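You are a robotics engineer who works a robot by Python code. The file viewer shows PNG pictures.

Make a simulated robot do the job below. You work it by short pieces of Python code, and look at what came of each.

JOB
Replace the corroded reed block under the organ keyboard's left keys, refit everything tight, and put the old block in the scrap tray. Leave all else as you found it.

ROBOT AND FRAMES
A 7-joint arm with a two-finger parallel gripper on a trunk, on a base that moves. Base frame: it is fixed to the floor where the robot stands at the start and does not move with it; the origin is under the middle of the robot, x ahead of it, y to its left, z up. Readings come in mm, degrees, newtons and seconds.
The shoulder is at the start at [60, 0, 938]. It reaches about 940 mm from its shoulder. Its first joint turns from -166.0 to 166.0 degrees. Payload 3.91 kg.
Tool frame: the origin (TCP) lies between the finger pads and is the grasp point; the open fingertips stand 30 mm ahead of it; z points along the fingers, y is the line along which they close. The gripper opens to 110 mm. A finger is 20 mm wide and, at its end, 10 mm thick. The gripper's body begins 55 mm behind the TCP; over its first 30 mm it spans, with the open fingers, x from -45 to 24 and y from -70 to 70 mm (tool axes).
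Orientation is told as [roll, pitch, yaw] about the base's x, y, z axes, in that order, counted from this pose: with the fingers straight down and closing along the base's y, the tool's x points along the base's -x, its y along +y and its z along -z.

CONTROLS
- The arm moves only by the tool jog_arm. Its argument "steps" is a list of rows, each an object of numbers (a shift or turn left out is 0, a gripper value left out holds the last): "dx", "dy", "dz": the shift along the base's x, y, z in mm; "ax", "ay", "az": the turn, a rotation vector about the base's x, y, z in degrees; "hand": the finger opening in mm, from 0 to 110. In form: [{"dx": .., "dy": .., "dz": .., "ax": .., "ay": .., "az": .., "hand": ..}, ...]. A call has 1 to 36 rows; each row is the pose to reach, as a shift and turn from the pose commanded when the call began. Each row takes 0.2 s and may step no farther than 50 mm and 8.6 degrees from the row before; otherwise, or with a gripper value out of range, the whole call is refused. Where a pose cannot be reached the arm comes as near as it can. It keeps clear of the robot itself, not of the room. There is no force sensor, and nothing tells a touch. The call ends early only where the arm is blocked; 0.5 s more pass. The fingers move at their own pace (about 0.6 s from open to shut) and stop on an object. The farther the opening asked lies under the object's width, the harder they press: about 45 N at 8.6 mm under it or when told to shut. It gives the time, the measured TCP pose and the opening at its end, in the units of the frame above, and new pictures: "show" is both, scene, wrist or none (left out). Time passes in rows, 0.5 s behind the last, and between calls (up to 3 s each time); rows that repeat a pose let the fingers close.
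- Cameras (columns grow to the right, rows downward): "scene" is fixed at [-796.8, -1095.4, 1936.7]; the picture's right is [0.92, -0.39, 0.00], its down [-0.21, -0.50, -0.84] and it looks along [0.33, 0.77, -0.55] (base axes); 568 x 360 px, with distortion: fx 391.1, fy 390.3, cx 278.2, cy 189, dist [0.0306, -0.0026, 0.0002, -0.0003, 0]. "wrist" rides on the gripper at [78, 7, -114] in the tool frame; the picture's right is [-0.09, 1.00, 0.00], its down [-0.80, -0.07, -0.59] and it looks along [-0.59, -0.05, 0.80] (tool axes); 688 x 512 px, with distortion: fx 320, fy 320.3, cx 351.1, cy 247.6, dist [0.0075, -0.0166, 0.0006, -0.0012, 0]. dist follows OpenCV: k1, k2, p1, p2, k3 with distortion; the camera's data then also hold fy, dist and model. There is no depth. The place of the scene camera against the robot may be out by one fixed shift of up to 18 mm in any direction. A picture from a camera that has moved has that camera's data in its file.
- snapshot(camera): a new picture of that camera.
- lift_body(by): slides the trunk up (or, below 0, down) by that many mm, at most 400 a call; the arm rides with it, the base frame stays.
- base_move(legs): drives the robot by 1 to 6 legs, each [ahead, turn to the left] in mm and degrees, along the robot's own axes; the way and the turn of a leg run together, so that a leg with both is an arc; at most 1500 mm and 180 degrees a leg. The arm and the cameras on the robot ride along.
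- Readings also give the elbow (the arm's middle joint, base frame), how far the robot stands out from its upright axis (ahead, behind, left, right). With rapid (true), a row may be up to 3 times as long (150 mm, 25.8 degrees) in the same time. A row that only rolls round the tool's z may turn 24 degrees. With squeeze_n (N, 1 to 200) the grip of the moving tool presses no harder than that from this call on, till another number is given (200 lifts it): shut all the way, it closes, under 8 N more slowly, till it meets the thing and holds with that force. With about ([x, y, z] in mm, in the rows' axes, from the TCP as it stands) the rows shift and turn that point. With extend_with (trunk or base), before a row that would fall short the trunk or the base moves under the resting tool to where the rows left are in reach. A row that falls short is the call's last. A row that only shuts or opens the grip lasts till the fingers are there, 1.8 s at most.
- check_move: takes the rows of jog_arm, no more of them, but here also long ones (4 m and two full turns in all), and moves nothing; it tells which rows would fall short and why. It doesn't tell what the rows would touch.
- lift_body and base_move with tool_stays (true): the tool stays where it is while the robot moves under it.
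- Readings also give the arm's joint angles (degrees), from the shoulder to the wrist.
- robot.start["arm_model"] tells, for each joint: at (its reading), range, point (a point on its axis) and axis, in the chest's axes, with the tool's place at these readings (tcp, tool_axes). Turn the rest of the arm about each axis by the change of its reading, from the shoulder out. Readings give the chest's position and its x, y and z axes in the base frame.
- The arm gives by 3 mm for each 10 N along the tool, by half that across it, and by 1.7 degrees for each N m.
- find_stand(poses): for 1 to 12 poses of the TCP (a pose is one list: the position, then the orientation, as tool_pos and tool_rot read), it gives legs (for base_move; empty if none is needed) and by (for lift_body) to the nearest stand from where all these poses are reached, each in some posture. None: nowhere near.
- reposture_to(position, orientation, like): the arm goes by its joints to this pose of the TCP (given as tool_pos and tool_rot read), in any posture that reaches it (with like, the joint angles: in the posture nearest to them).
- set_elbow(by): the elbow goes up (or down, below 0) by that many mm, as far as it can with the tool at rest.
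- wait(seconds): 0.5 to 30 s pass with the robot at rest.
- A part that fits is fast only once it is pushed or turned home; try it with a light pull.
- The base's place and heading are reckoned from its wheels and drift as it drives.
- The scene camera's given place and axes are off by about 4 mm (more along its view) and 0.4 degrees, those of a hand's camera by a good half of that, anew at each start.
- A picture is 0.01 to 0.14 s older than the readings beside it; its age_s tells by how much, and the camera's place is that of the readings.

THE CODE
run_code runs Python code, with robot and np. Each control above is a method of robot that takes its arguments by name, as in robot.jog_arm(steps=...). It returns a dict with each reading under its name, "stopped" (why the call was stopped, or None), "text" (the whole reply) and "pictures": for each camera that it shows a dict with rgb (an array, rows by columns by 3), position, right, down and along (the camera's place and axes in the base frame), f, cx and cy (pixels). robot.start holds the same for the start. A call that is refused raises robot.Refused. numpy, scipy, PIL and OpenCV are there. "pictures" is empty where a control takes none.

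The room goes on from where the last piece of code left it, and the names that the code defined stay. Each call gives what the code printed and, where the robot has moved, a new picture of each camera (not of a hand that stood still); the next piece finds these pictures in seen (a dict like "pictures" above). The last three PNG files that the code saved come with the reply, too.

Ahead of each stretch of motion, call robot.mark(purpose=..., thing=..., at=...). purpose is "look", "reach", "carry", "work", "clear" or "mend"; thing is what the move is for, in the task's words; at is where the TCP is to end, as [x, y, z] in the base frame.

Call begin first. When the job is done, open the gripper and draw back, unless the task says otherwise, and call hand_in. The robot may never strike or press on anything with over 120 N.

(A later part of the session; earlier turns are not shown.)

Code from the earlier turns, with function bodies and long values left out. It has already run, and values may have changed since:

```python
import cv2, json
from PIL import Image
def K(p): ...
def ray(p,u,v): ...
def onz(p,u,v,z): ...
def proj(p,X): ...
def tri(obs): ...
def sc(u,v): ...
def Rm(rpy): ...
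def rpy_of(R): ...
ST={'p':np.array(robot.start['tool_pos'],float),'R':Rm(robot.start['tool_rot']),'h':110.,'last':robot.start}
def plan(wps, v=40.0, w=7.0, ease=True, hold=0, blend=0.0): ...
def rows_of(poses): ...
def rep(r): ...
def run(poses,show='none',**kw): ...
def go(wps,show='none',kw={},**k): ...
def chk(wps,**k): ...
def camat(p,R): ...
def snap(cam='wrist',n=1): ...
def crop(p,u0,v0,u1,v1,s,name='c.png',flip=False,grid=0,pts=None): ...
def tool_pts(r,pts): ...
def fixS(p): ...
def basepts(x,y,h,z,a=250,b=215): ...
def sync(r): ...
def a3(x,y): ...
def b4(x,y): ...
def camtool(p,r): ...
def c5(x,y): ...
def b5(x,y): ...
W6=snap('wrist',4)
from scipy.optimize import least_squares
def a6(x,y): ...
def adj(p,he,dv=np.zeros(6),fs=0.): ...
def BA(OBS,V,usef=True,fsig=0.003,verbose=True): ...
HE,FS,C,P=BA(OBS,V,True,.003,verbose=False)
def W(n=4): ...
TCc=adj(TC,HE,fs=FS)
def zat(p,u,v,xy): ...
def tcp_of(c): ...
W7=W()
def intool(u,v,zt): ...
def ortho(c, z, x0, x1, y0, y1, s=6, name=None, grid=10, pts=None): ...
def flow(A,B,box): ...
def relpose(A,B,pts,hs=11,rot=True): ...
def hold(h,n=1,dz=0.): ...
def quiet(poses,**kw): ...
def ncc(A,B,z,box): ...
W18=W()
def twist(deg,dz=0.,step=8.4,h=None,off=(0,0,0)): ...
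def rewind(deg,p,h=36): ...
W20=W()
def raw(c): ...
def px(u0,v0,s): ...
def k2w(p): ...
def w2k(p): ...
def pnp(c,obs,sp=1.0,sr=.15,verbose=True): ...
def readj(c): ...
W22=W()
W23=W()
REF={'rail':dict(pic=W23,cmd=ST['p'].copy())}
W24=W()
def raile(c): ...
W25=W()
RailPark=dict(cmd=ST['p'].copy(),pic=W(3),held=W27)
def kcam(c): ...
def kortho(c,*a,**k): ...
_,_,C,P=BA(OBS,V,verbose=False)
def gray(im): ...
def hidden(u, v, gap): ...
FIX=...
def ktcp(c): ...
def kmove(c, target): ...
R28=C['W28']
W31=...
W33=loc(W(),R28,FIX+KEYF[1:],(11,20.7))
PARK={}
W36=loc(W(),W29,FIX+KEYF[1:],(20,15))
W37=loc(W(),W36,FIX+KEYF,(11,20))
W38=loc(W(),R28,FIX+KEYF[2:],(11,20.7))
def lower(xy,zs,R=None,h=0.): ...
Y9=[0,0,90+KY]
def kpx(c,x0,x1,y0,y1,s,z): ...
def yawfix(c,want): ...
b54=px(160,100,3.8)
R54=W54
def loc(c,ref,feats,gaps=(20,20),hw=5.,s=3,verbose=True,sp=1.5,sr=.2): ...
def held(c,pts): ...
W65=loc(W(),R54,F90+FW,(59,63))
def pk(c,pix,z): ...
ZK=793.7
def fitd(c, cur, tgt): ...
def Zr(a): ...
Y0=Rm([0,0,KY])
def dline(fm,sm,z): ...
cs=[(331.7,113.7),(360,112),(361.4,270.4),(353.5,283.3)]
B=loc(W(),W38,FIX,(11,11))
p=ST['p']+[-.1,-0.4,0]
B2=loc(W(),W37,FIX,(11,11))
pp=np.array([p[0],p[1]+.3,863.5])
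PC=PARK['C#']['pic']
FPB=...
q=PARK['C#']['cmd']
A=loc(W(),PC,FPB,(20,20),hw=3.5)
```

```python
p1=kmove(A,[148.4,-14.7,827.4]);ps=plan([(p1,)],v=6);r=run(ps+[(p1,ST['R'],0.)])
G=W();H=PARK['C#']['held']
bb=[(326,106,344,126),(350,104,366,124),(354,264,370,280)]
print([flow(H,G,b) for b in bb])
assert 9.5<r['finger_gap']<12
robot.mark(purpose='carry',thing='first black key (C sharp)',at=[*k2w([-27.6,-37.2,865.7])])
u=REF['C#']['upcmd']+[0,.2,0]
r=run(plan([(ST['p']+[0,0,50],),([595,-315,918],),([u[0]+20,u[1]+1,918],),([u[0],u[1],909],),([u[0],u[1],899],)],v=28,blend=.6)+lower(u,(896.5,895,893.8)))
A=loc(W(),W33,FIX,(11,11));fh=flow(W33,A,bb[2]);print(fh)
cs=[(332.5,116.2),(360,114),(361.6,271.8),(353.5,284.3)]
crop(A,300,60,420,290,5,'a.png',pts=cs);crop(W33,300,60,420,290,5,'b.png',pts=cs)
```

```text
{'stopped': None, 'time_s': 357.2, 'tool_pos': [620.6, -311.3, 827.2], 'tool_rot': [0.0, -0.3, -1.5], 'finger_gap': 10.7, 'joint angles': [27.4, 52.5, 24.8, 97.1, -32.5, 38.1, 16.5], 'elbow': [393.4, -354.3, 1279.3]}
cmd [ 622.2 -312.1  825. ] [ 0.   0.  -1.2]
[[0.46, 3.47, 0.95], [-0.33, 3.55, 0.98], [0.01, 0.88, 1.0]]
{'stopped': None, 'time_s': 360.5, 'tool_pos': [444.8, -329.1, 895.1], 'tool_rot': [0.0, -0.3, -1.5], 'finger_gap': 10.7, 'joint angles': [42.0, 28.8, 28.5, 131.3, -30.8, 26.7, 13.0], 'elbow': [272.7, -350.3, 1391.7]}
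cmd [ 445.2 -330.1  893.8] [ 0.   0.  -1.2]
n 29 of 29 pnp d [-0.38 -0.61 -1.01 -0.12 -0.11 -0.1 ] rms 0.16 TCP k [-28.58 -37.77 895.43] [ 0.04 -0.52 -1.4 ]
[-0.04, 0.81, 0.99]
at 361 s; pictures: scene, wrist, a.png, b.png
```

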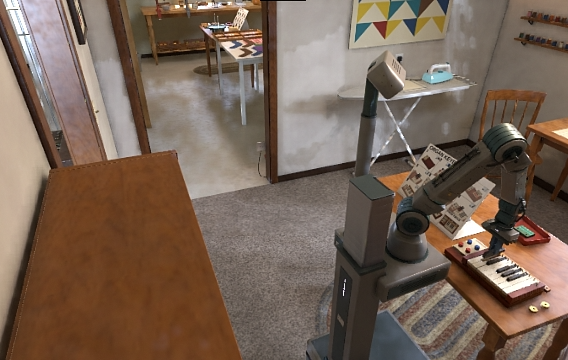

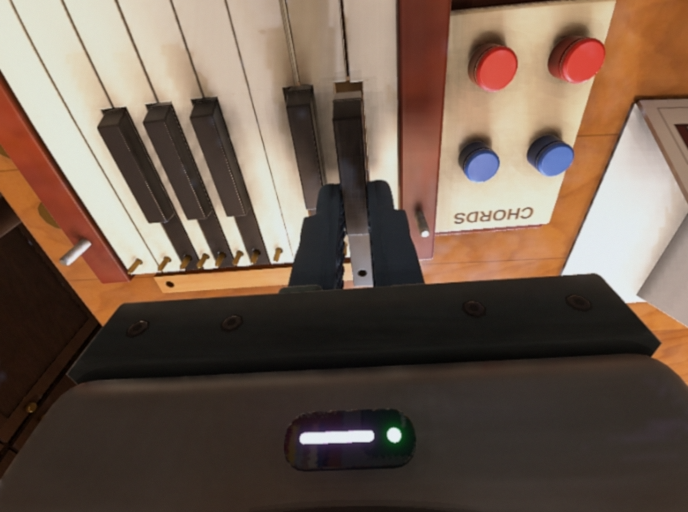

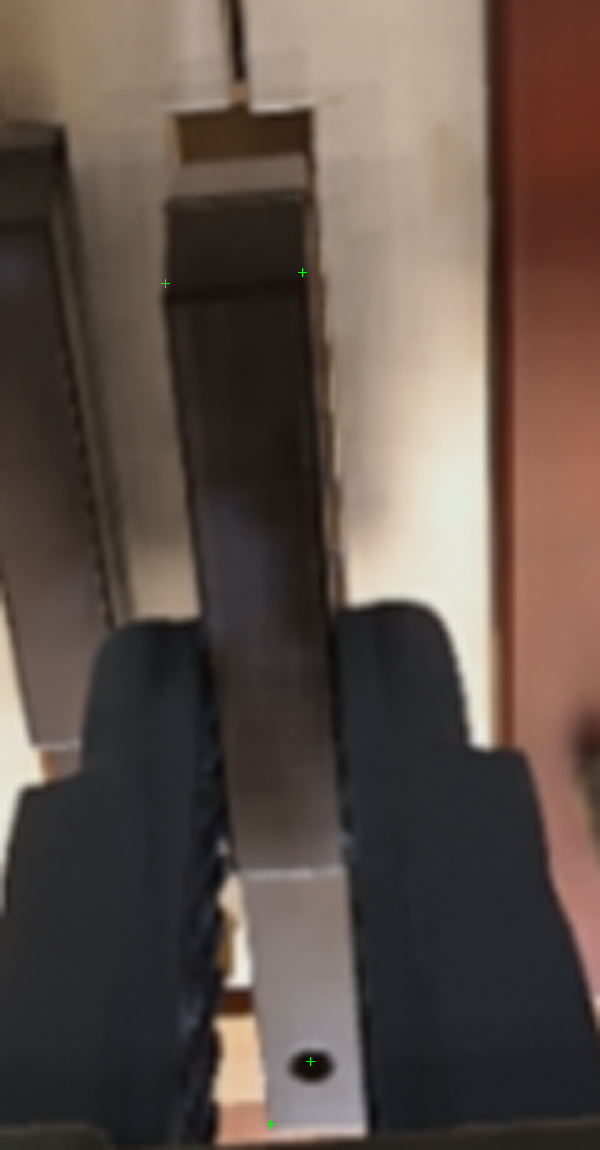

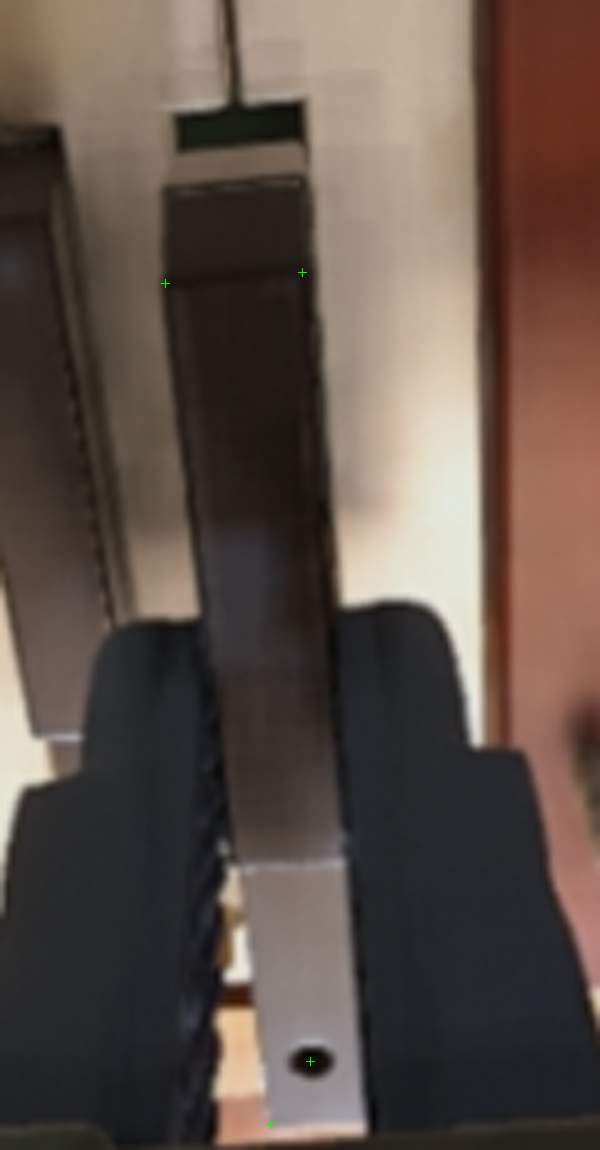

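```python
p=kmove(A,[-29.1,-37.0,0]);p[2]=ST['p'][2]
r=go([(p-[0,0,1.5],),(p-[0,0,11],)],v=2)
B=loc(W(),W33,FIX,(11,11));print(flow(A,B,(354,265,370,281)))
crop(B,300,60,420,290,5,'a.png',pts=cs)
```

```text
{'stopped': None, 'time_s': 362.3, 'tool_pos': [444.9, -328.4, 883.7], 'tool_rot': [0.0, -0.3, -1.6], 'finger_gap': 10.7, 'joint angles': [40.2, 30.2, 26.6, 131.5, -32.3, 24.8, 14.6], 'elbow': [281.0, -348.6, 1391.6]}
cmd [ 444.7 -329.3  882.8] [ 0.   0.  -1.2]
n 24 of 28 pnp d [-0.79 -1.08 -0.64  0.01 -0.23 -0.04] rms 0.28 TCP k [-28.96 -36.69 884.11] [ 0.01 -0.63 -1.43]
[0.02, -0.04, 1.0]
at 362 s; pictures: scene, wrist, a.png
```

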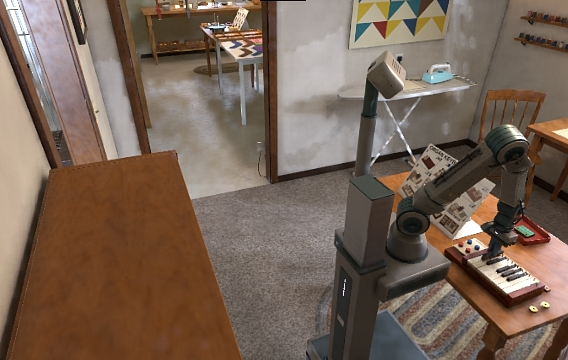

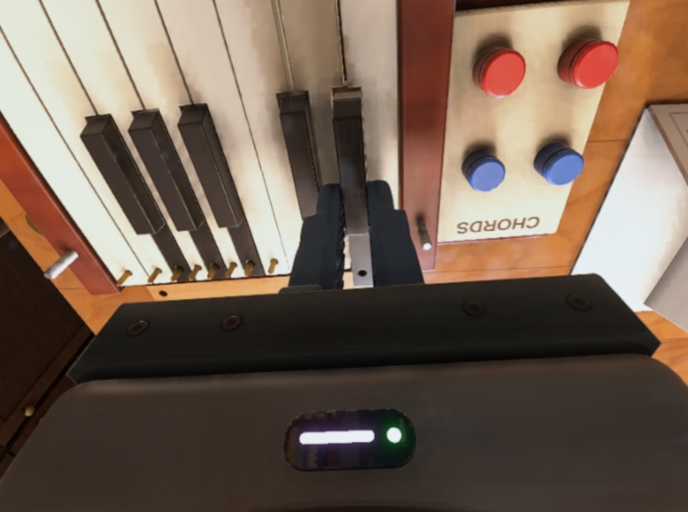

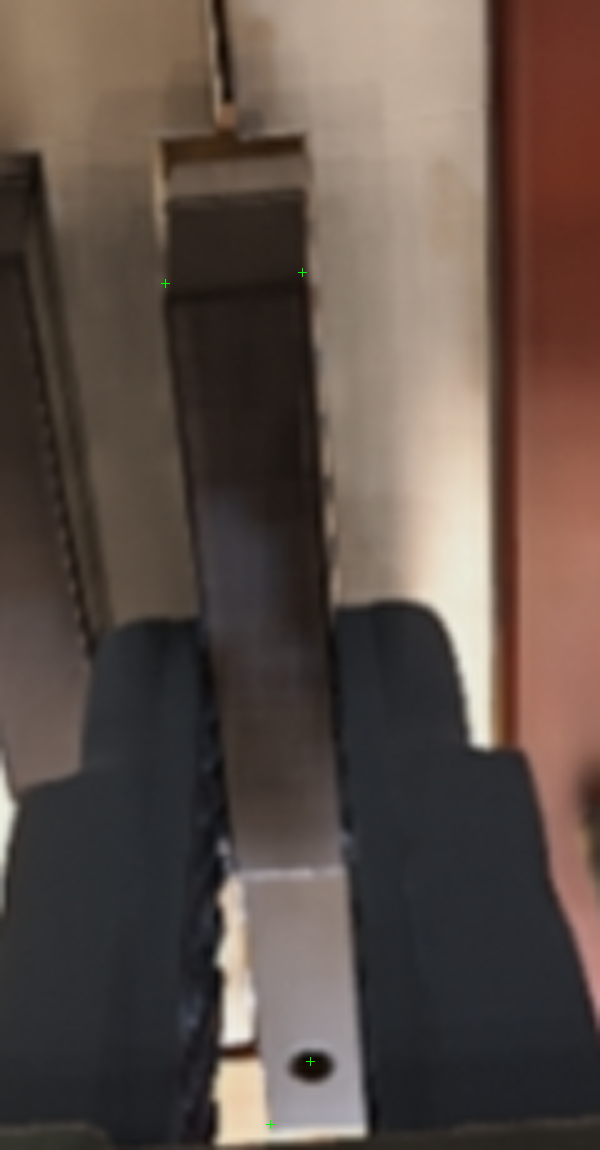

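```python
robot.mark(purpose='work',thing='first black key (C sharp)',at=[*k2w([-28.9,-37,866.3])])
p=ST['p']+[0,-0.25,0]
r=go([([p[0],p[1],880],),([p[0],p[1],863.2],)],v=3.2)
B2=loc(W(),W31,FIX,(11,11));print(flow(B,B2,(346,226,368,242)))
crop(B2,300,60,420,290,5,'a.png',pts=cs)
```

```text
{'stopped': None, 'time_s': 364.0, 'tool_pos': [446.0, -328.7, 865.3], 'tool_rot': [0.1, -0.4, -1.3], 'finger_gap': 10.7, 'joint angles': [37.5, 32.6, 23.4, 131.5, -34.6, 22.0, 16.7], 'elbow': [295.6, -352.0, 1378.7]}
cmd [ 444.7 -329.6  863.2] [ 0.   0.  -1.2]
n 20 of 20 pnp d [-0.87 -1.04 -0.04 -0.04 -0.23 -0.03] rms 0.15 TCP k [-28.38 -37.04 865.98] [ 0.1  -0.7  -1.33]
[1.6, -1.06, 0.77]
at 364 s; pictures: scene, wrist, a.png
```

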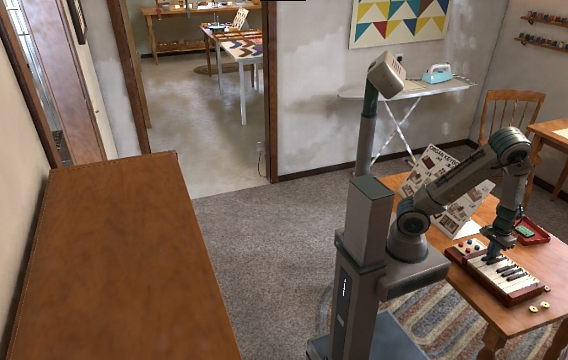

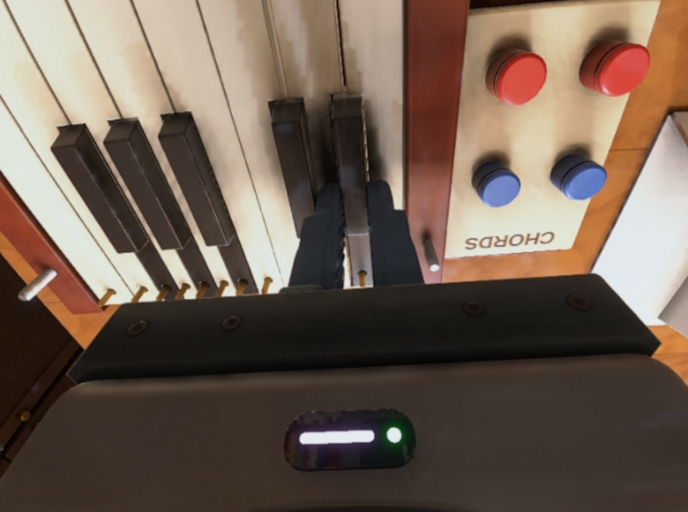

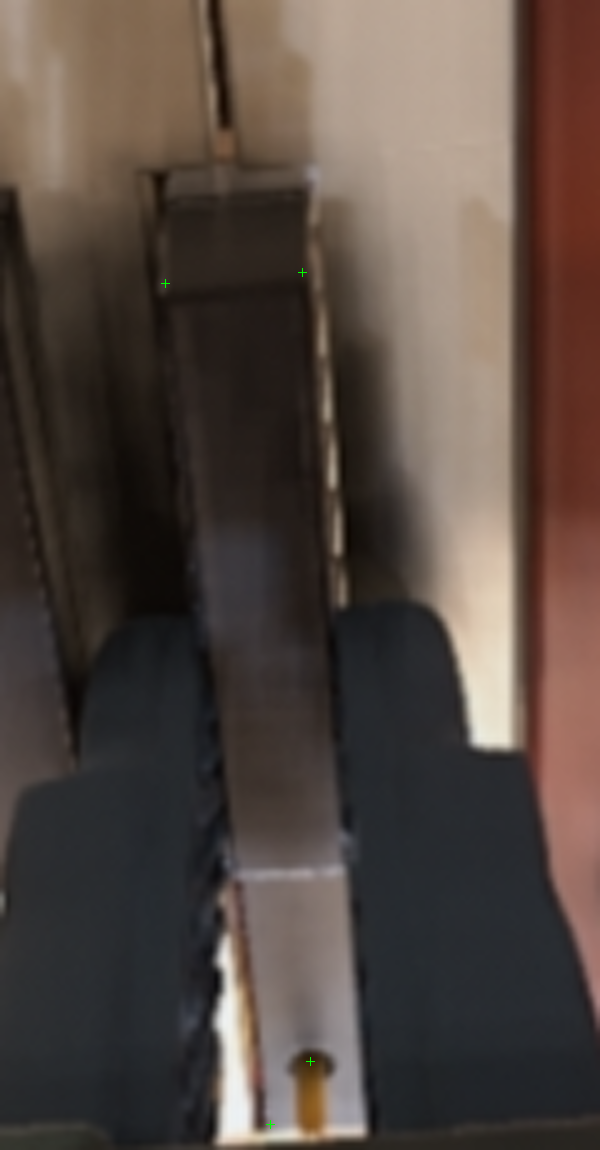

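```python
robot.mark(purpose='clear',thing='first black key (C sharp)',at=[*k2w([-29,-37,905])])
pp=np.array([p[0],p[1],864.8]);p2=pp+[0,.4,0]
quiet([(pp,ST['R'],0.),(p2,ST['R'],14.3),(p2,ST['R'],14.3)])
r=go([(p2+[0,0,14],),(p2+[0,0,41],None,21)],v=12)
W68=loc(W(),R28,FIX,(21,21))
a=kortho(W68,843.5,-100,40,-110,5,6,None,10);b=kortho(R28,843.5,-100,40,-110,5,6,None,10)
Image.fromarray(np.hstack([a,b])).save('a.png')
```

```text
{'stopped': None, 'time_s': 366.6, 'tool_pos': [445.0, -328.0, 908.2], 'tool_rot': [0.2, -0.2, -1.4], 'finger_gap': 20.5, 'joint angles': [43.0, 27.1, 29.9, 131.2, -28.4, 28.3, 11.1], 'elbow': [264.1, -343.9, 1398.5]}
cmd [ 444.7 -329.2  905.8] [ 0.   0.  -1.2]
n 28 of 28 pnp d [ 0.38 -0.07 -0.19 -0.19 -0.25 -0.12] rms 0.22 TCP k [-28.72 -35.72 907.35] [ 0.01 -0.59 -1.4 ]
at 367 s; pictures: scene, wrist, a.png
```

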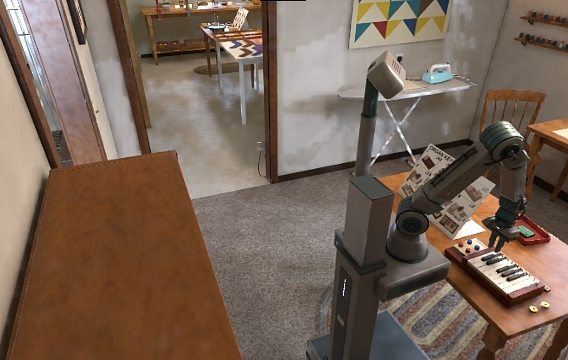

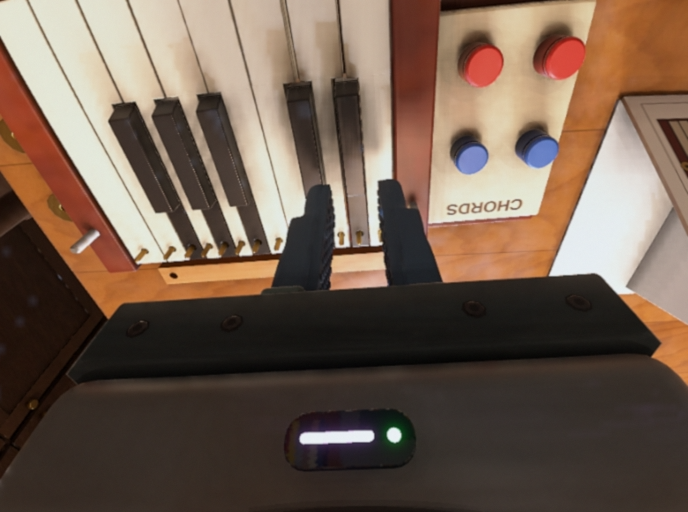

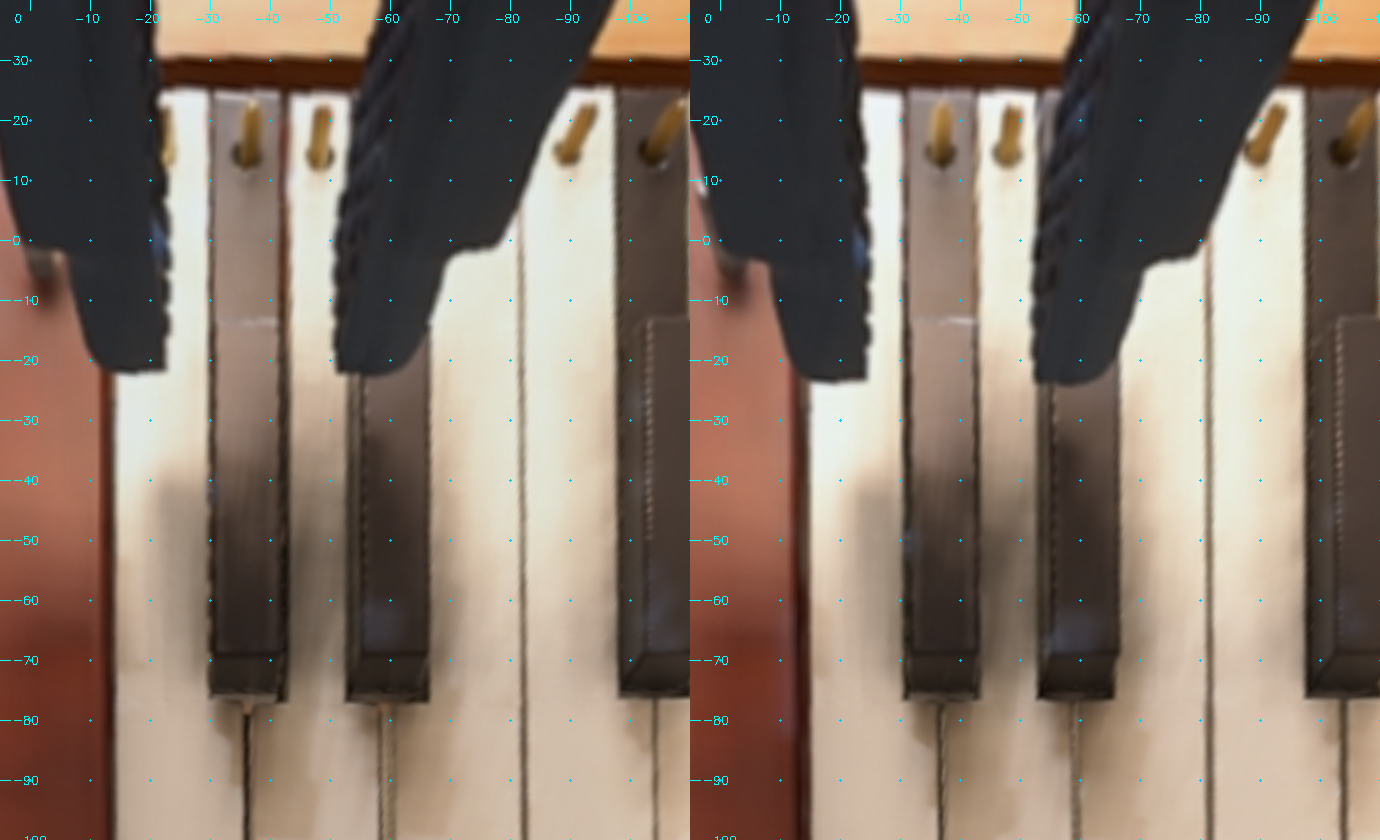

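```python
robot.mark(purpose='reach',thing='key rail',at=[553,-403,819.5])
q=RailPark['cmd'];Y9R=Rm(Y9)
r=go([([500,-365,915],[0,0,45],28),([550,-402,895],[0,0,85],30),([q[0],q[1],870],Y9R),([q[0],q[1],832],)],v=30,w=8.2,blend=.6)
FR=[[20.8,y,835] for y in(-107.7,-119.4,-131.2,-143,-154.7,-169.5)]+[[31.5,y,833.3] for y in(-114.3,-124.5,-137.8,-148,-161.3,-178.3)]+[[20.8,y,844.5] for y in(-131.2,-143,-154.7,-169.5)]
H=RailPark['held']
A=loc(W(),H,FR,(30,19),hw=4)
print('ref',ktcp(H),rpy_of(tcp_of(H)[1]));B=loc(RailPark['pic'],H,FR,(32,19),hw=4)
```

```text
{'stopped': None, 'time_s': 370.1, 'tool_pos': [552.8, -402.0, 831.9], 'tool_rot': [0.0, -0.2, 88.4], 'finger_gap': 29.0, 'joint angles': [53.4, 55.0, 43.1, 106.3, -54.8, 43.1, -67.0], 'elbow': [318.1, -466.8, 1272.1]}
cmd [ 552. -403.  832.] [ 0.   0.  88.8]
n 12 of 15 pnp d [-1.15 -0.73 -0.54  0.02 -0.06 -0.05] rms 0.27 TCP k [  80.63 -107.22  832.23] [-0.02 -0.44 88.35]
ref [  80.3 -108.2  820.3] [-0.1 -0.2 88.6]
n 15 of 15 pnp d [-0.08 -0.47  0.48 -0.12  0.03 -0.07] rms 0.31 TCP k [  79.9  -108.55  818.76] [-0.1  -0.15 88.59]
at 370 s; pictures: scene, wrist
```

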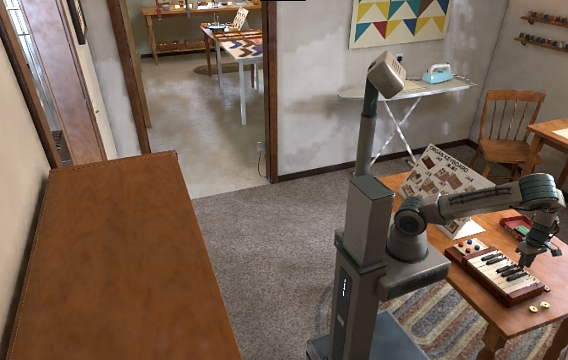

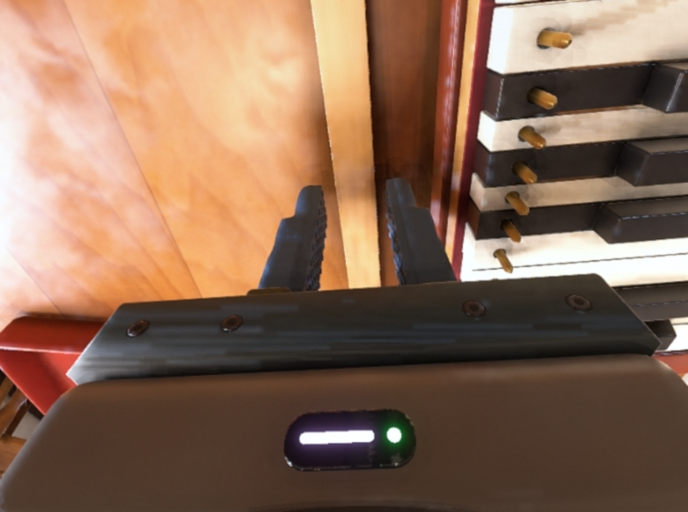

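```python
p1=kmove(A,[80.2,-108.1,819.8]);R1=yawfix(A,88.6);ps=plan([(p1,R1)],v=4);r=run(ps+[(p1,R1,0.)])
G=loc(W(),H,FR,(19,19),hw=4);print(raile(H),raile(G))
# the rail's holes as they lie, from earlier views, in the keyboard frame
print('left hole',w2k(onz(W65,*[181.3,235.7],792.8)),w2k(onz(R54,*b54(114,528),792.8)))
crop(W65,160,215,220,260,12,'a.png',grid=10);crop(W38,170,260,230,300,12,'b.png',grid=10)
```

```text
{'stopped': None, 'time_s': 371.8, 'tool_pos': [554.0, -401.6, 819.5], 'tool_rot': [-0.1, -0.3, 88.9], 'finger_gap': 18.6, 'joint angles': [52.8, 56.0, 42.0, 106.1, -55.8, 42.1, -66.9], 'elbow': [321.7, -470.3, 1264.7]}
cmd [ 551.6 -403.9  819.6] [ 0.   0.  89.1]
n 15 of 15 pnp d [-1.19 -1.07 -0.41 -0.12  0.03 -0.1 ] rms 0.24 TCP k [  80.59 -108.64  820.88] [-0.06 -0.38 88.79]
[np.float64(367.6), np.float64(370.3), np.float64(373.0), np.float64(379.1)] [np.float64(368.2), np.float64(371.0), np.float64(373.0), np.float64(379.3)]
left hole [ 79.6  -0.6 792.8] [ 79.2  -1.7 792.8]
at 372 s; pictures: scene, wrist, a.png, b.png
```

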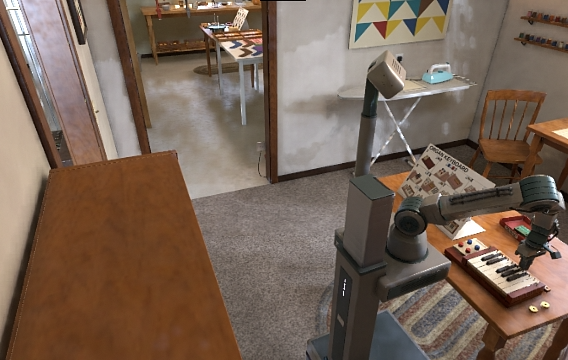

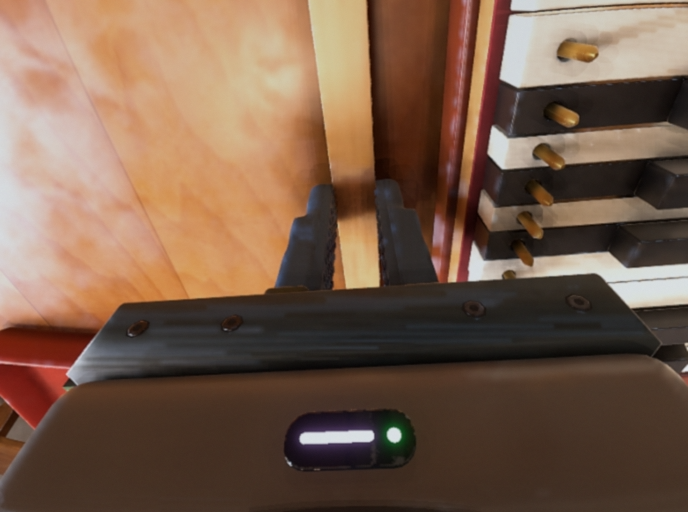

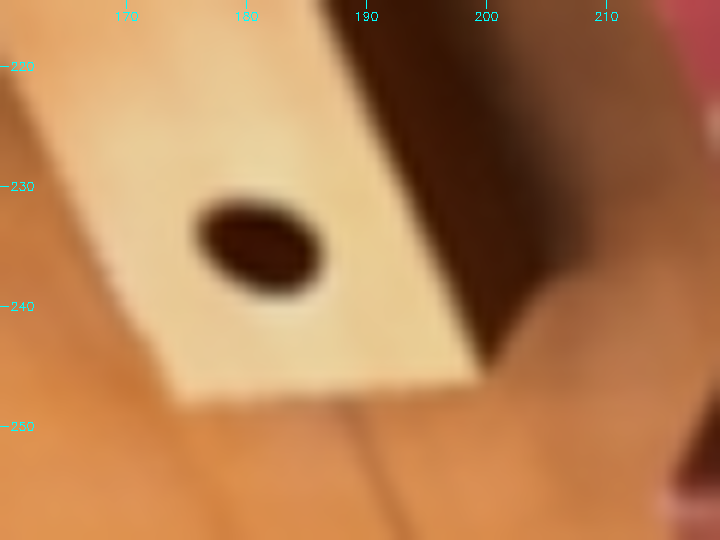

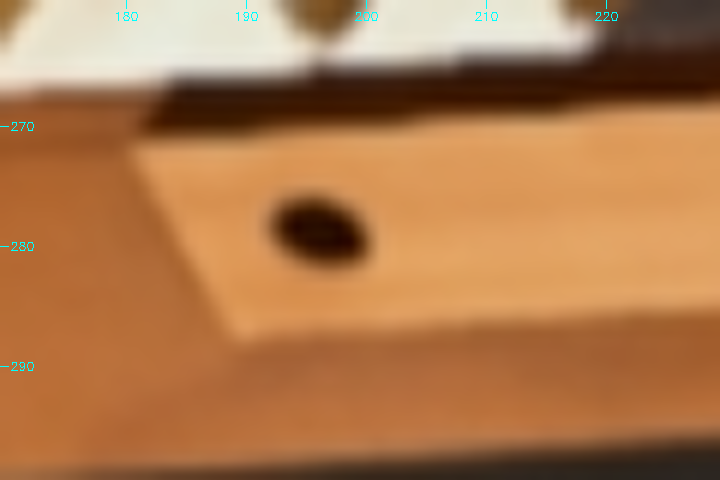

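```python
robot.mark(purpose='carry',thing='key rail',at=[*k2w([0.8,-108.5,876])])
def railw(c,vs=(20,60,100,140)):
    g=c['rgb'].astype(float);g=g[...,0]+g[...,1];out=[]
    for v in vs:
        p=cv2.GaussianBlur(g[v-3:v+4].mean(0)[None],(0,0),.8)[0];d=np.abs(np.diff(p));e=[]
        for u in (307.5+v*.135,365.8+v*.047):
            lo=int(u)-4;i=np.argmax(d[lo:lo+9])+lo;e.append(round(float(i+.5+.5*(d[i-1]-d[i+1])/(d[i-1]-2*d[i]+d[i+1])),1))
        out.append(e)
    return out
r=go([(ST['p']+[0,0,7],)],v=3)
A=W();print(railw(H),railw(G),railw(A),sep='\n')
```

```text
{'stopped': None, 'time_s': 372.8, 'tool_pos': [553.3, -402.9, 827.2], 'tool_rot': [-0.1, -0.3, 88.9], 'finger_gap': 18.6, 'joint angles': [53.5, 55.5, 43.1, 106.3, -55.7, 42.9, -67.0], 'elbow': [318.2, -469.5, 1268.0]}
cmd [ 551.6 -403.9  826.6] [ 0.   0.  89.1]
[[309.5, 366.7], [314.9, 368.5], [320.3, 370.4], [325.7, 372.3]]
[[310.0, 367.0], [315.5, 369.1], [320.5, 371.0], [325.9, 372.7]]
[[310.0, 366.9], [315.4, 369.1], [320.5, 370.8], [325.9, 372.7]]
at 373 s; pictures: scene, wrist
```

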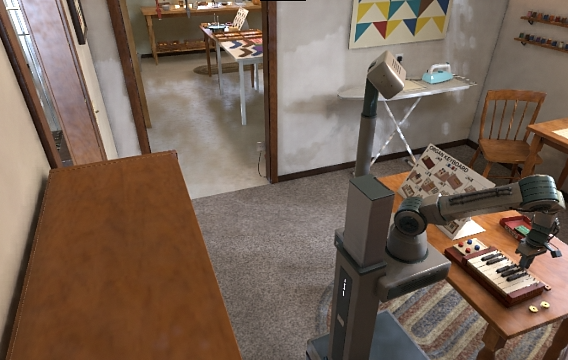

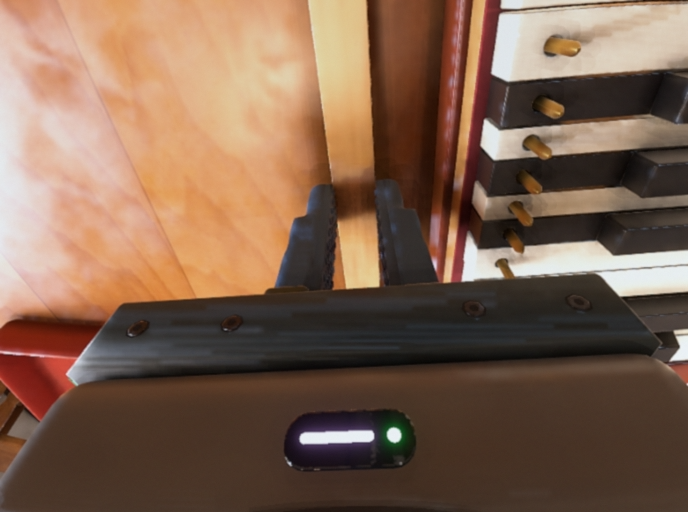

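```python
FRL=[[20.8,y,835] for y in(-92.4,-107.7,-119.4,-131.2,-143,-154.7,-169.5)]+[[31.5,y,833.3] for y in(-101,-114.3,-124.5,-137.8,-148,-161.3)]+[[-74.8,y,833.3] for y in(-107.7,-131.2,-154.7)]+[[-69,y,843.5] for y in(-102,-113.3,-125.7,-136.7,-149.2,-160.2)]+[[-14,y,843.5] for y in(-125.7,-136.7,-149.2,-160.2)]+[[-127,y,833.3] for y in(-107.7,-131.2,-154.7)]
R21=C['W21'];L23=loc(W23,R21,FRL,(19,31),hw=4);L24=loc(W24,R21,FRL,(19,31),hw=4);L25=loc(W25,R21,FRL,(19,31),hw=4)
u=REF['rail']['upcmd']+[0,-.4,0]
r=run(plan([([ST['p'][0],ST['p'][1],885],),([545,-403,916],),([u[0]+10,u[1],918],Y9R),([u[0],u[1],912],),([u[0],u[1],906],)],v=20,blend=.6)+lower(u,(904,902.5,901.8),R=Y9R))
A=loc(W(),L25,FRL,(19,19),hw=4);print(railw(A),railw(W25),railw(W23))
def railline(c,pic,zt=27.6):
    e=railw(pic,(20,140));P_=[(intool(a,v,zt)+intool(b,v,zt))/2 for (a,b),v in zip(e,(20,140))]
    d=(P_[0]-P_[1])/(P_[0][0]-P_[1][0]);m=P_[1]-d*P_[1][0]
    return held(c,[m+d*107.3,m-d*107.3])
print('seated',railline(L23,G),'up',railline(L25,G),'now',railline(A,G),sep='\n')
print('stud top',w2k(tri([(R28,81.5,250.5),(W38,108,252),(W36,85,275)])[0]))
```

```text
n 10 of 17 pnp d [ 0.03  1.1   0.01  0.05 -0.19 -0.32] rms 0.28 TCP k [   1.44 -107.29  875.58] [-0.3  -0.25 88.47]
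n 14 of 19 pnp d [ 0.08  0.2  -1.09 -0.02 -0.22 -0.29] rms 0.31 TCP k [   1.79 -107.02  881.93] [-0.06 -0.24 88.63]
n 18 of 20 pnp d [-0.93  0.79 -0.7   0.05 -0.03 -0.27] rms 0.25 TCP k [   1.36 -107.41  908.36] [ 0.01 -0.24 88.4 ]
{'stopped': None, 'time_s': 376.1, 'tool_pos': [473.0, -402.5, 904.1], 'tool_rot': [-0.1, -0.3, 88.9], 'finger_gap': 18.6, 'joint angles': [66.4, 41.3, 51.0, 121.2, -49.5, 42.4, -71.0], 'elbow': [236.6, -456.8, 1346.9]}
cmd [ 473.  -402.8  901.8] [ 0.   0.  88.8]
n 27 of 27 pnp d [-1.06 -0.39 -0.93  0.11  0.08 -0.29] rms 0.3 TCP k [   0.86 -108.12  902.5 ] [ 0.08 -0.42 88.65]
[[311.3, 366.0], [316.7, 368.0], [320.2, 369.6], [325.9, 372.4]] [[310.6, 365.7], [316.0, 368.2], [320.4, 369.4], [324.9, 371.0]] [[310.9, 366.2], [316.8, 368.5], [320.1, 370.2], [325.5, 372.3]]
seated
[[   0.7 -214.5  847.5]
 [   2.5    0.1  848.4]]
up
[[   0.3 -214.6  880.3]
 [   2.4   -0.   881.2]]
now
[[   0.3 -215.2  874.1]
 [   1.4   -0.6  875.7]]
stud top [   1.5 -213.2  854.8]
at 376 s; pictures: scene, wrist
```

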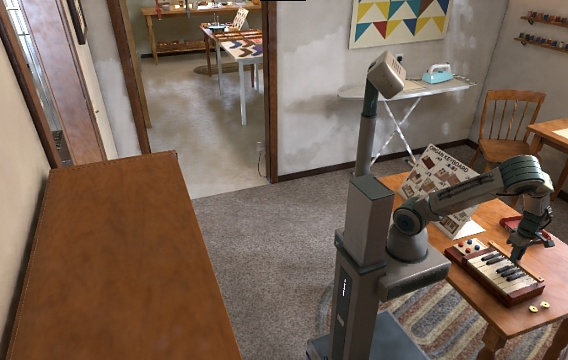

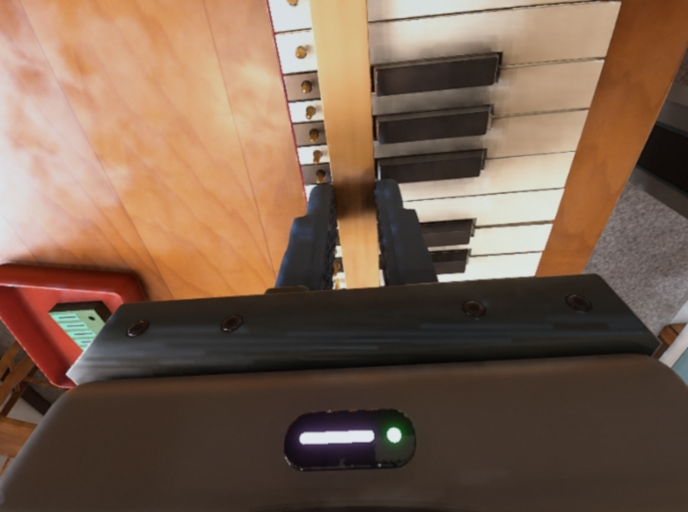

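```python
def edges(c,vs):
    g=c['rgb'].astype(float);out=[]
    for v in vs:
        row=g[v-1:v+2].mean(0);p=cv2.GaussianBlur(row[None],(0,0),.7)[0];d=np.linalg.norm(np.diff(p,axis=0),axis=1);e=[]
        for u in (307.5+v*.135,365.8+v*.047):
            lo=int(u)-3;i=np.argmax(d[lo:lo+7])+lo;e.append(i+.5+.5*(d[i-1]-d[i+1])/(d[i-1]-2*d[i]+d[i+1]))
        out.append(e)
    return np.array(out)
def rline(pic,zt):
    vs=list(range(6,170,4))+list(range(232,282,3));e=edges(pic,vs);L=[]
    for k in(0,1):
        Q=np.array([intool(u,v,zt) for u,v in zip(e[:,k],vs)]);s=least_squares(lambda x:(x[0]+x[1]*Q[:,0]-Q[:,1])/.1,[Q[:,1].mean(),0],loss='cauchy').x;L.append(s)
    m=np.mean(L,0)
    with np.printoptions(precision=3): print('  edges',np.array(L).ravel())
    return [[x,m[0]+m[1]*x,zt] for x in(107.3,-107.3)]
L22=loc(W22,L23,FRL,(26,19),hw=4)
with np.printoptions(precision=2):
    for n,c,pic,z in(('free',L22,W22,27.6),('gripped',L23,W23,27.6),('lifted 6',L24,W24,27.6),('up',L25,W25,27.6),('now',A,A,28),('now, edges of G',A,G,28)): print(n,held(c,rline(pic,z))[:,:2].ravel())
```

```text
n 24 of 24 pnp d [ 0.01  1.07 -0.04 -0.   -0.16 -0.31] rms 0.11 TCP k [   1.36 -107.2   875.51] [-0.3  -0.1  88.42]
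  edges [-9.444 -0.002 10.282 -0.007]
free [   0.8  -214.45    1.37    0.15]
  edges [-9.988 -0.001  9.963 -0.002]
gripped [   1.08 -214.47    2.12    0.13]
  edges [-9.802  0.003  9.897 -0.003]
lifted 6 [   1.36 -214.2     2.18    0.39]
  edges [-9.826  0.002 10.088 -0.007]
up [   0.66 -214.6     1.79    0.  ]
  edges [-9.822  0.006 10.031 -0.003]
now [   0.17 -215.21    1.28   -0.62]
  edges [-9.977  0.001 10.009  0.002]
now, edges of G [   0.27 -215.21    1.34   -0.62]
at 376 s; pictures: none, as the robot has not moved
```

```python
p=ST['p']+[0,0.45,0]
r=go([(p-[0,0,1.5],Zr(.15)),(p-[0,0,11],)],v=2)
B=loc(W(),L25,FRL,(19,19),hw=4)
with np.printoptions(precision=2): print(held(B,rline(B,28)),railw(B))
```

```text
{'stopped': None, 'time_s': 377.8, 'tool_pos': [474.6, -401.9, 890.9], 'tool_rot': [-0.1, -0.3, 88.9], 'finger_gap': 18.6, 'joint angles': [65.1, 42.3, 49.4, 121.3, -50.9, 41.2, -69.8], 'elbow': [245.2, -456.0, 1340.6]}
cmd [ 473.  -402.3  890.8] [ 0.  0. 89.]
n 23 of 25 pnp d [-0.49  2.45 -1.64 -0.06 -0.37 -0.23] rms 0.32 TCP k [   1.26 -107.66  891.62] [-0.24 -0.37 88.57]
  edges [-10.001   0.      9.952  -0.003]
[[   1.01 -214.77  862.93]
 [   1.79   -0.18  864.33]] [[311.1, 366.2], [316.6, 368.0], [320.4, 369.8], [325.7, 372.8]]
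at 378 s; pictures: scene, wrist
```

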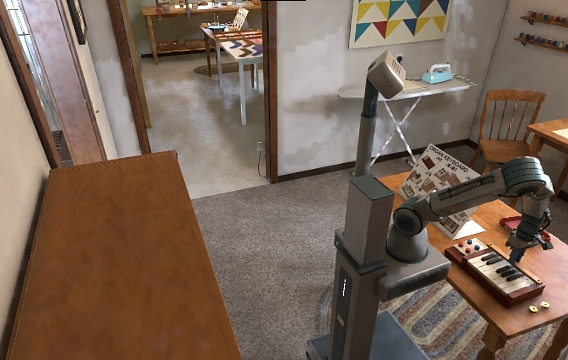

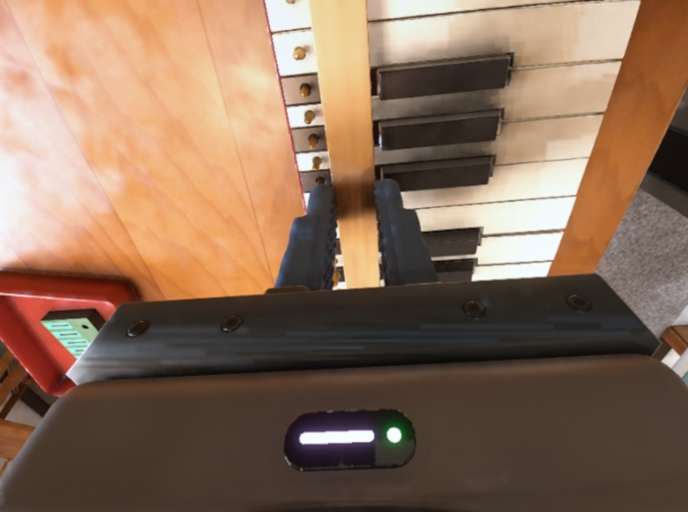

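```python
robot.mark(purpose='work',thing='key rail',at=[*k2w([1,-107.7,876])])
p=ST['p']+[-.3,0,0]
r=go([([p[0],p[1],873.2],)],v=3)
B=loc(W(),L23,FRL,(19,19),hw=4)
with np.printoptions(precision=2): print(held(B,rline(B,28)),railw(B))
```

```text
{'stopped': None, 'time_s': 379.6, 'tool_pos': [474.0, -402.5, 875.1], 'tool_rot': [-0.1, -0.3, 88.9], 'finger_gap': 18.6, 'joint angles': [63.4, 43.9, 47.1, 121.3, -53.1, 39.4, -68.1], 'elbow': [253.5, -461.8, 1333.6]}
cmd [ 472.7 -402.3  873.2] [ 0.  0. 89.]
n 24 of 25 pnp d [-0.09  1.43 -1.67  0.02 -0.14 -0.27] rms 0.17 TCP k [   1.45 -107.46  875.61] [-0.12 -0.46 88.63]
  edges [-10.017   0.001   9.974   0.001]
[[   1.01 -214.53  846.76]
 [   2.05    0.06  848.47]] [[311.5, 366.7], [317.3, 368.7], [320.4, 370.7], [325.8, 372.8]]
at 380 s; pictures: scene, wrist
```

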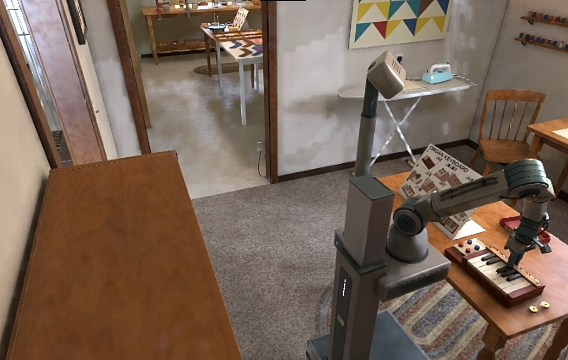

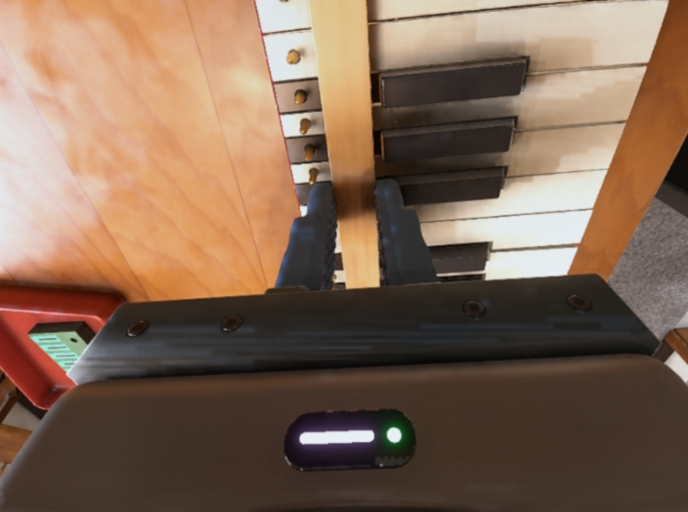

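```python
robot.mark(purpose='clear',thing='key rail',at=[*k2w([1,-107.7,905])])
pp=ST['p']+[0,0,1.3]
quiet([(pp,ST['R'],0.),(pp,ST['R'],28.),(pp,ST['R'],28.)])
robot.mark(purpose='reach',thing='left thumb nut of the key rail',at=[413,-560,816])
r=go([(pp+[0,0,25],),([455,-470,912],None,36),([425,-545,905],[0,0,90],38)],v=30,blend=.6)
W69=W();crop(W69,130,130,420,295,4.5,'a.png',grid=10)
r=go([([412,-561,880],),([412,-561,835],)],v=22,blend=.5)
W70=W();print(tcp_of(W70)[0]);crop(W70,190,120,430,280,5,'b.png',grid=10)
```

```text
{'stopped': None, 'time_s': 382.6, 'tool_pos': [426.9, -544.1, 907.8], 'tool_rot': [0.1, -0.3, 89.7], 'finger_gap': 37.8, 'joint angles': [82.9, 45.6, 51.6, 112.7, -49.4, 48.0, -92.6], 'elbow': [165.7, -504.1, 1324.0]}
cmd [ 425. -545.  905.] [ 0.  0. 90.]
{'stopped': None, 'time_s': 384.2, 'tool_pos': [413.1, -560.1, 837.0], 'tool_rot': [0.1, -0.4, 89.7], 'finger_gap': 37.8, 'joint angles': [80.2, 52.0, 43.6, 112.2, -56.6, 41.2, -90.3], 'elbow': [181.7, -530.2, 1287.8]}
cmd [ 412. -561.  835.] [ 0.  0. 90.]
[ 414.  -561.6  836.5]
at 384 s; pictures: scene, wrist, a.png, b.png
```

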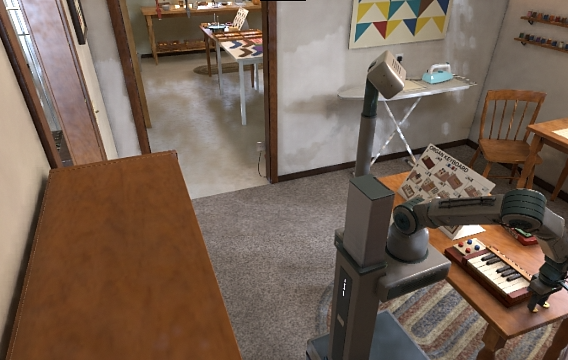

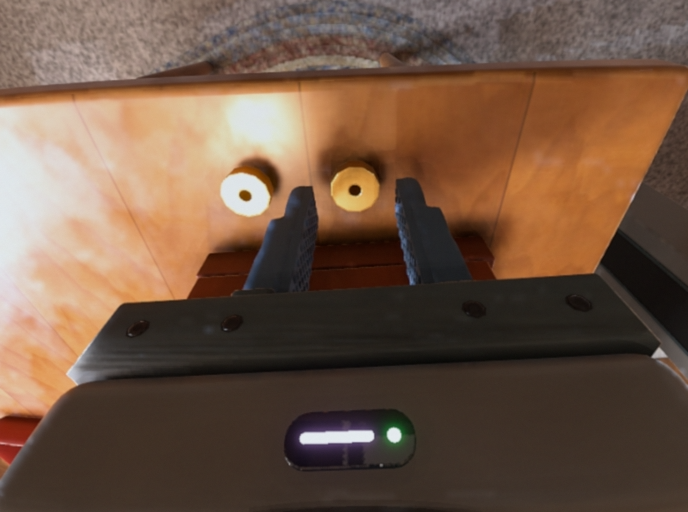

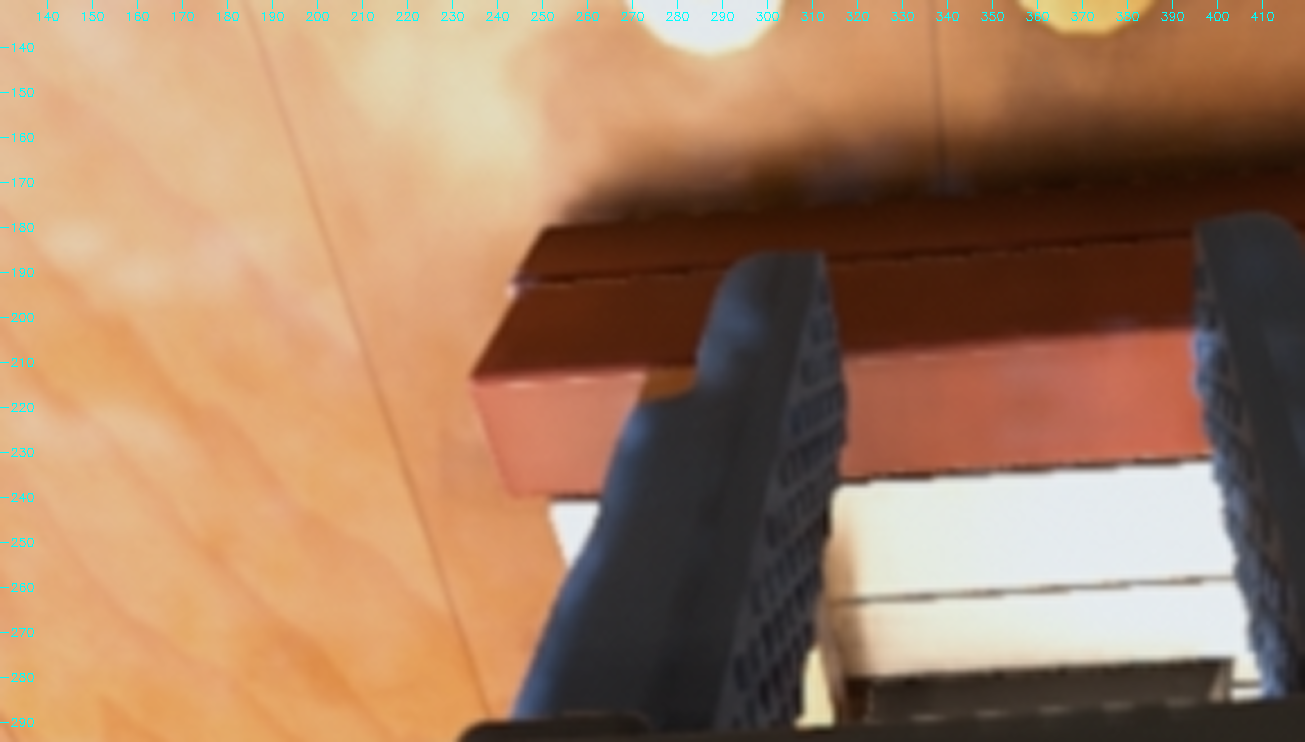

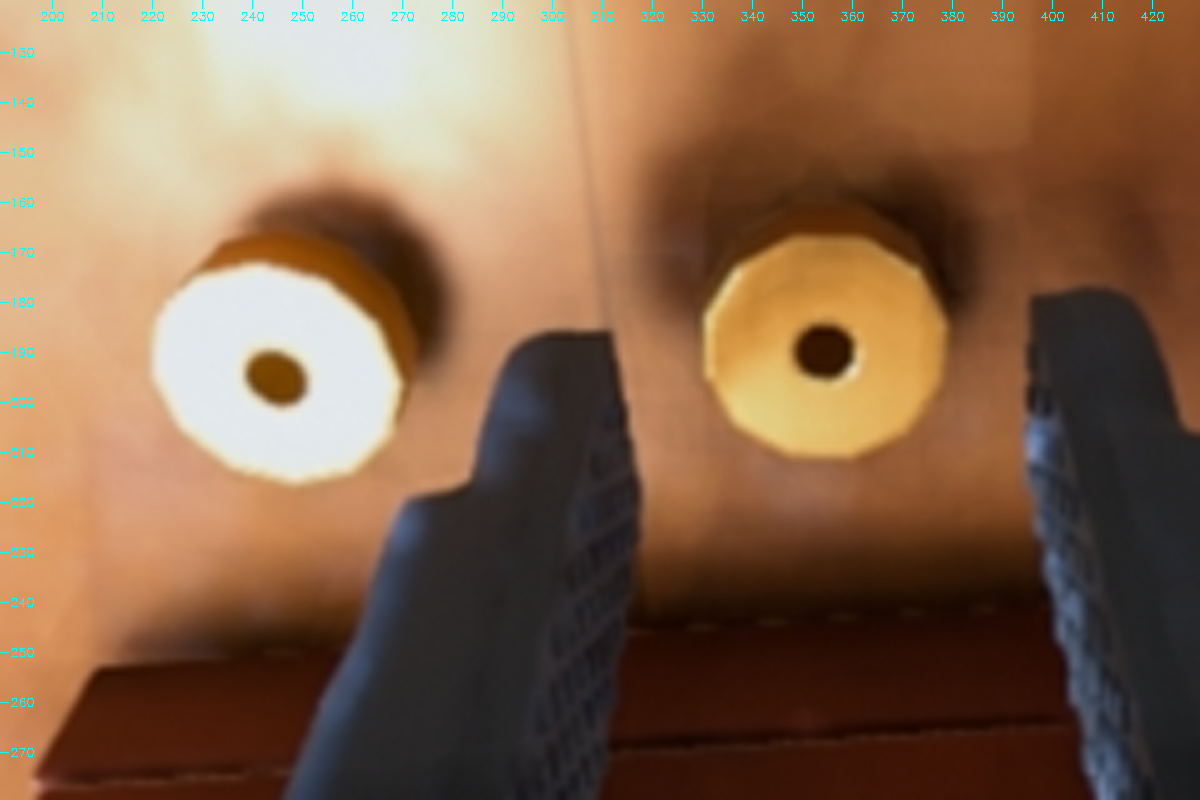

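```python
def nutfit(pic,u,v,zt):
    # fit a 12-gon of radius 13 to the edges of the nut's top face; gives centre (tool frame) and phase
    g=cv2.GaussianBlur(pic['rgb'].astype('f4'),(0,0),.7);gx=cv2.Sobel(g,cv2.CV_32F,1,0);gy=cv2.Sobel(g,cv2.CV_32F,0,1);M=np.sqrt((gx**2+gy**2).sum(2))
    from scipy.ndimage import map_coordinates
    from scipy.optimize import minimize
    def poly(x):
        a=np.radians(x[3]+30*np.arange(13));Vv=np.stack([x[0]+13*np.cos(a),x[1]+13*np.sin(a),np.full(13,x[2])],1)
        return np.concatenate([Vv[i]+(Vv[i+1]-Vv[i])*np.linspace(0,1,6,endpoint=False)[:,None] for i in range(12)])
    def cost(x): q=proj(TCc,poly(x));return -np.sqrt(map_coordinates(M,[q[:,1],q[:,0]],order=1)).mean()
    c=intool(u,v,zt);best=min((minimize(cost,[c[0],c[1],zt,ph],method='Nelder-Mead',options=dict(initial_simplex=np.array([c[0],c[1],zt,ph])+np.r_[np.zeros((1,4)),np.diag([.5,.5,1,4])])) for ph in(0,10,20)),key=lambda s:s.fun)
    x=best.x;x[3]%=30;return x,proj(TCc,poly(x))[::6]
x,vv=nutfit(W70,354.7,189.7,42);print(x,intool(354.7,189.7,x[2]));x6,_=nutfit(adj(W6,HE,fs=FS),349,182,48);print('check on W6 (48.5 expected)',x6)
print('W20',nutfit(W20,355.3,212,21)[0],'W7',nutfit(W7,354.8,208.7,21)[0],'W18',nutfit(W18,354.3,205.3,21)[0])
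crop(W70,320,155,390,220,10,'a.png',pts=vv)
```

```text
[-0.9 -0.3 43.6 24. ] [-1.  -0.  43.6]
check on W6 (48.5 expected) [ 3.2 -2.5 44.6  4.2]
W20 [-2.9 -0.  23.8 24.7] W7 [ 0.3  0.1 20.8 17.4] W18 [ 3.   0.7 19.  11.9]
at 384 s; pictures: a.png
```

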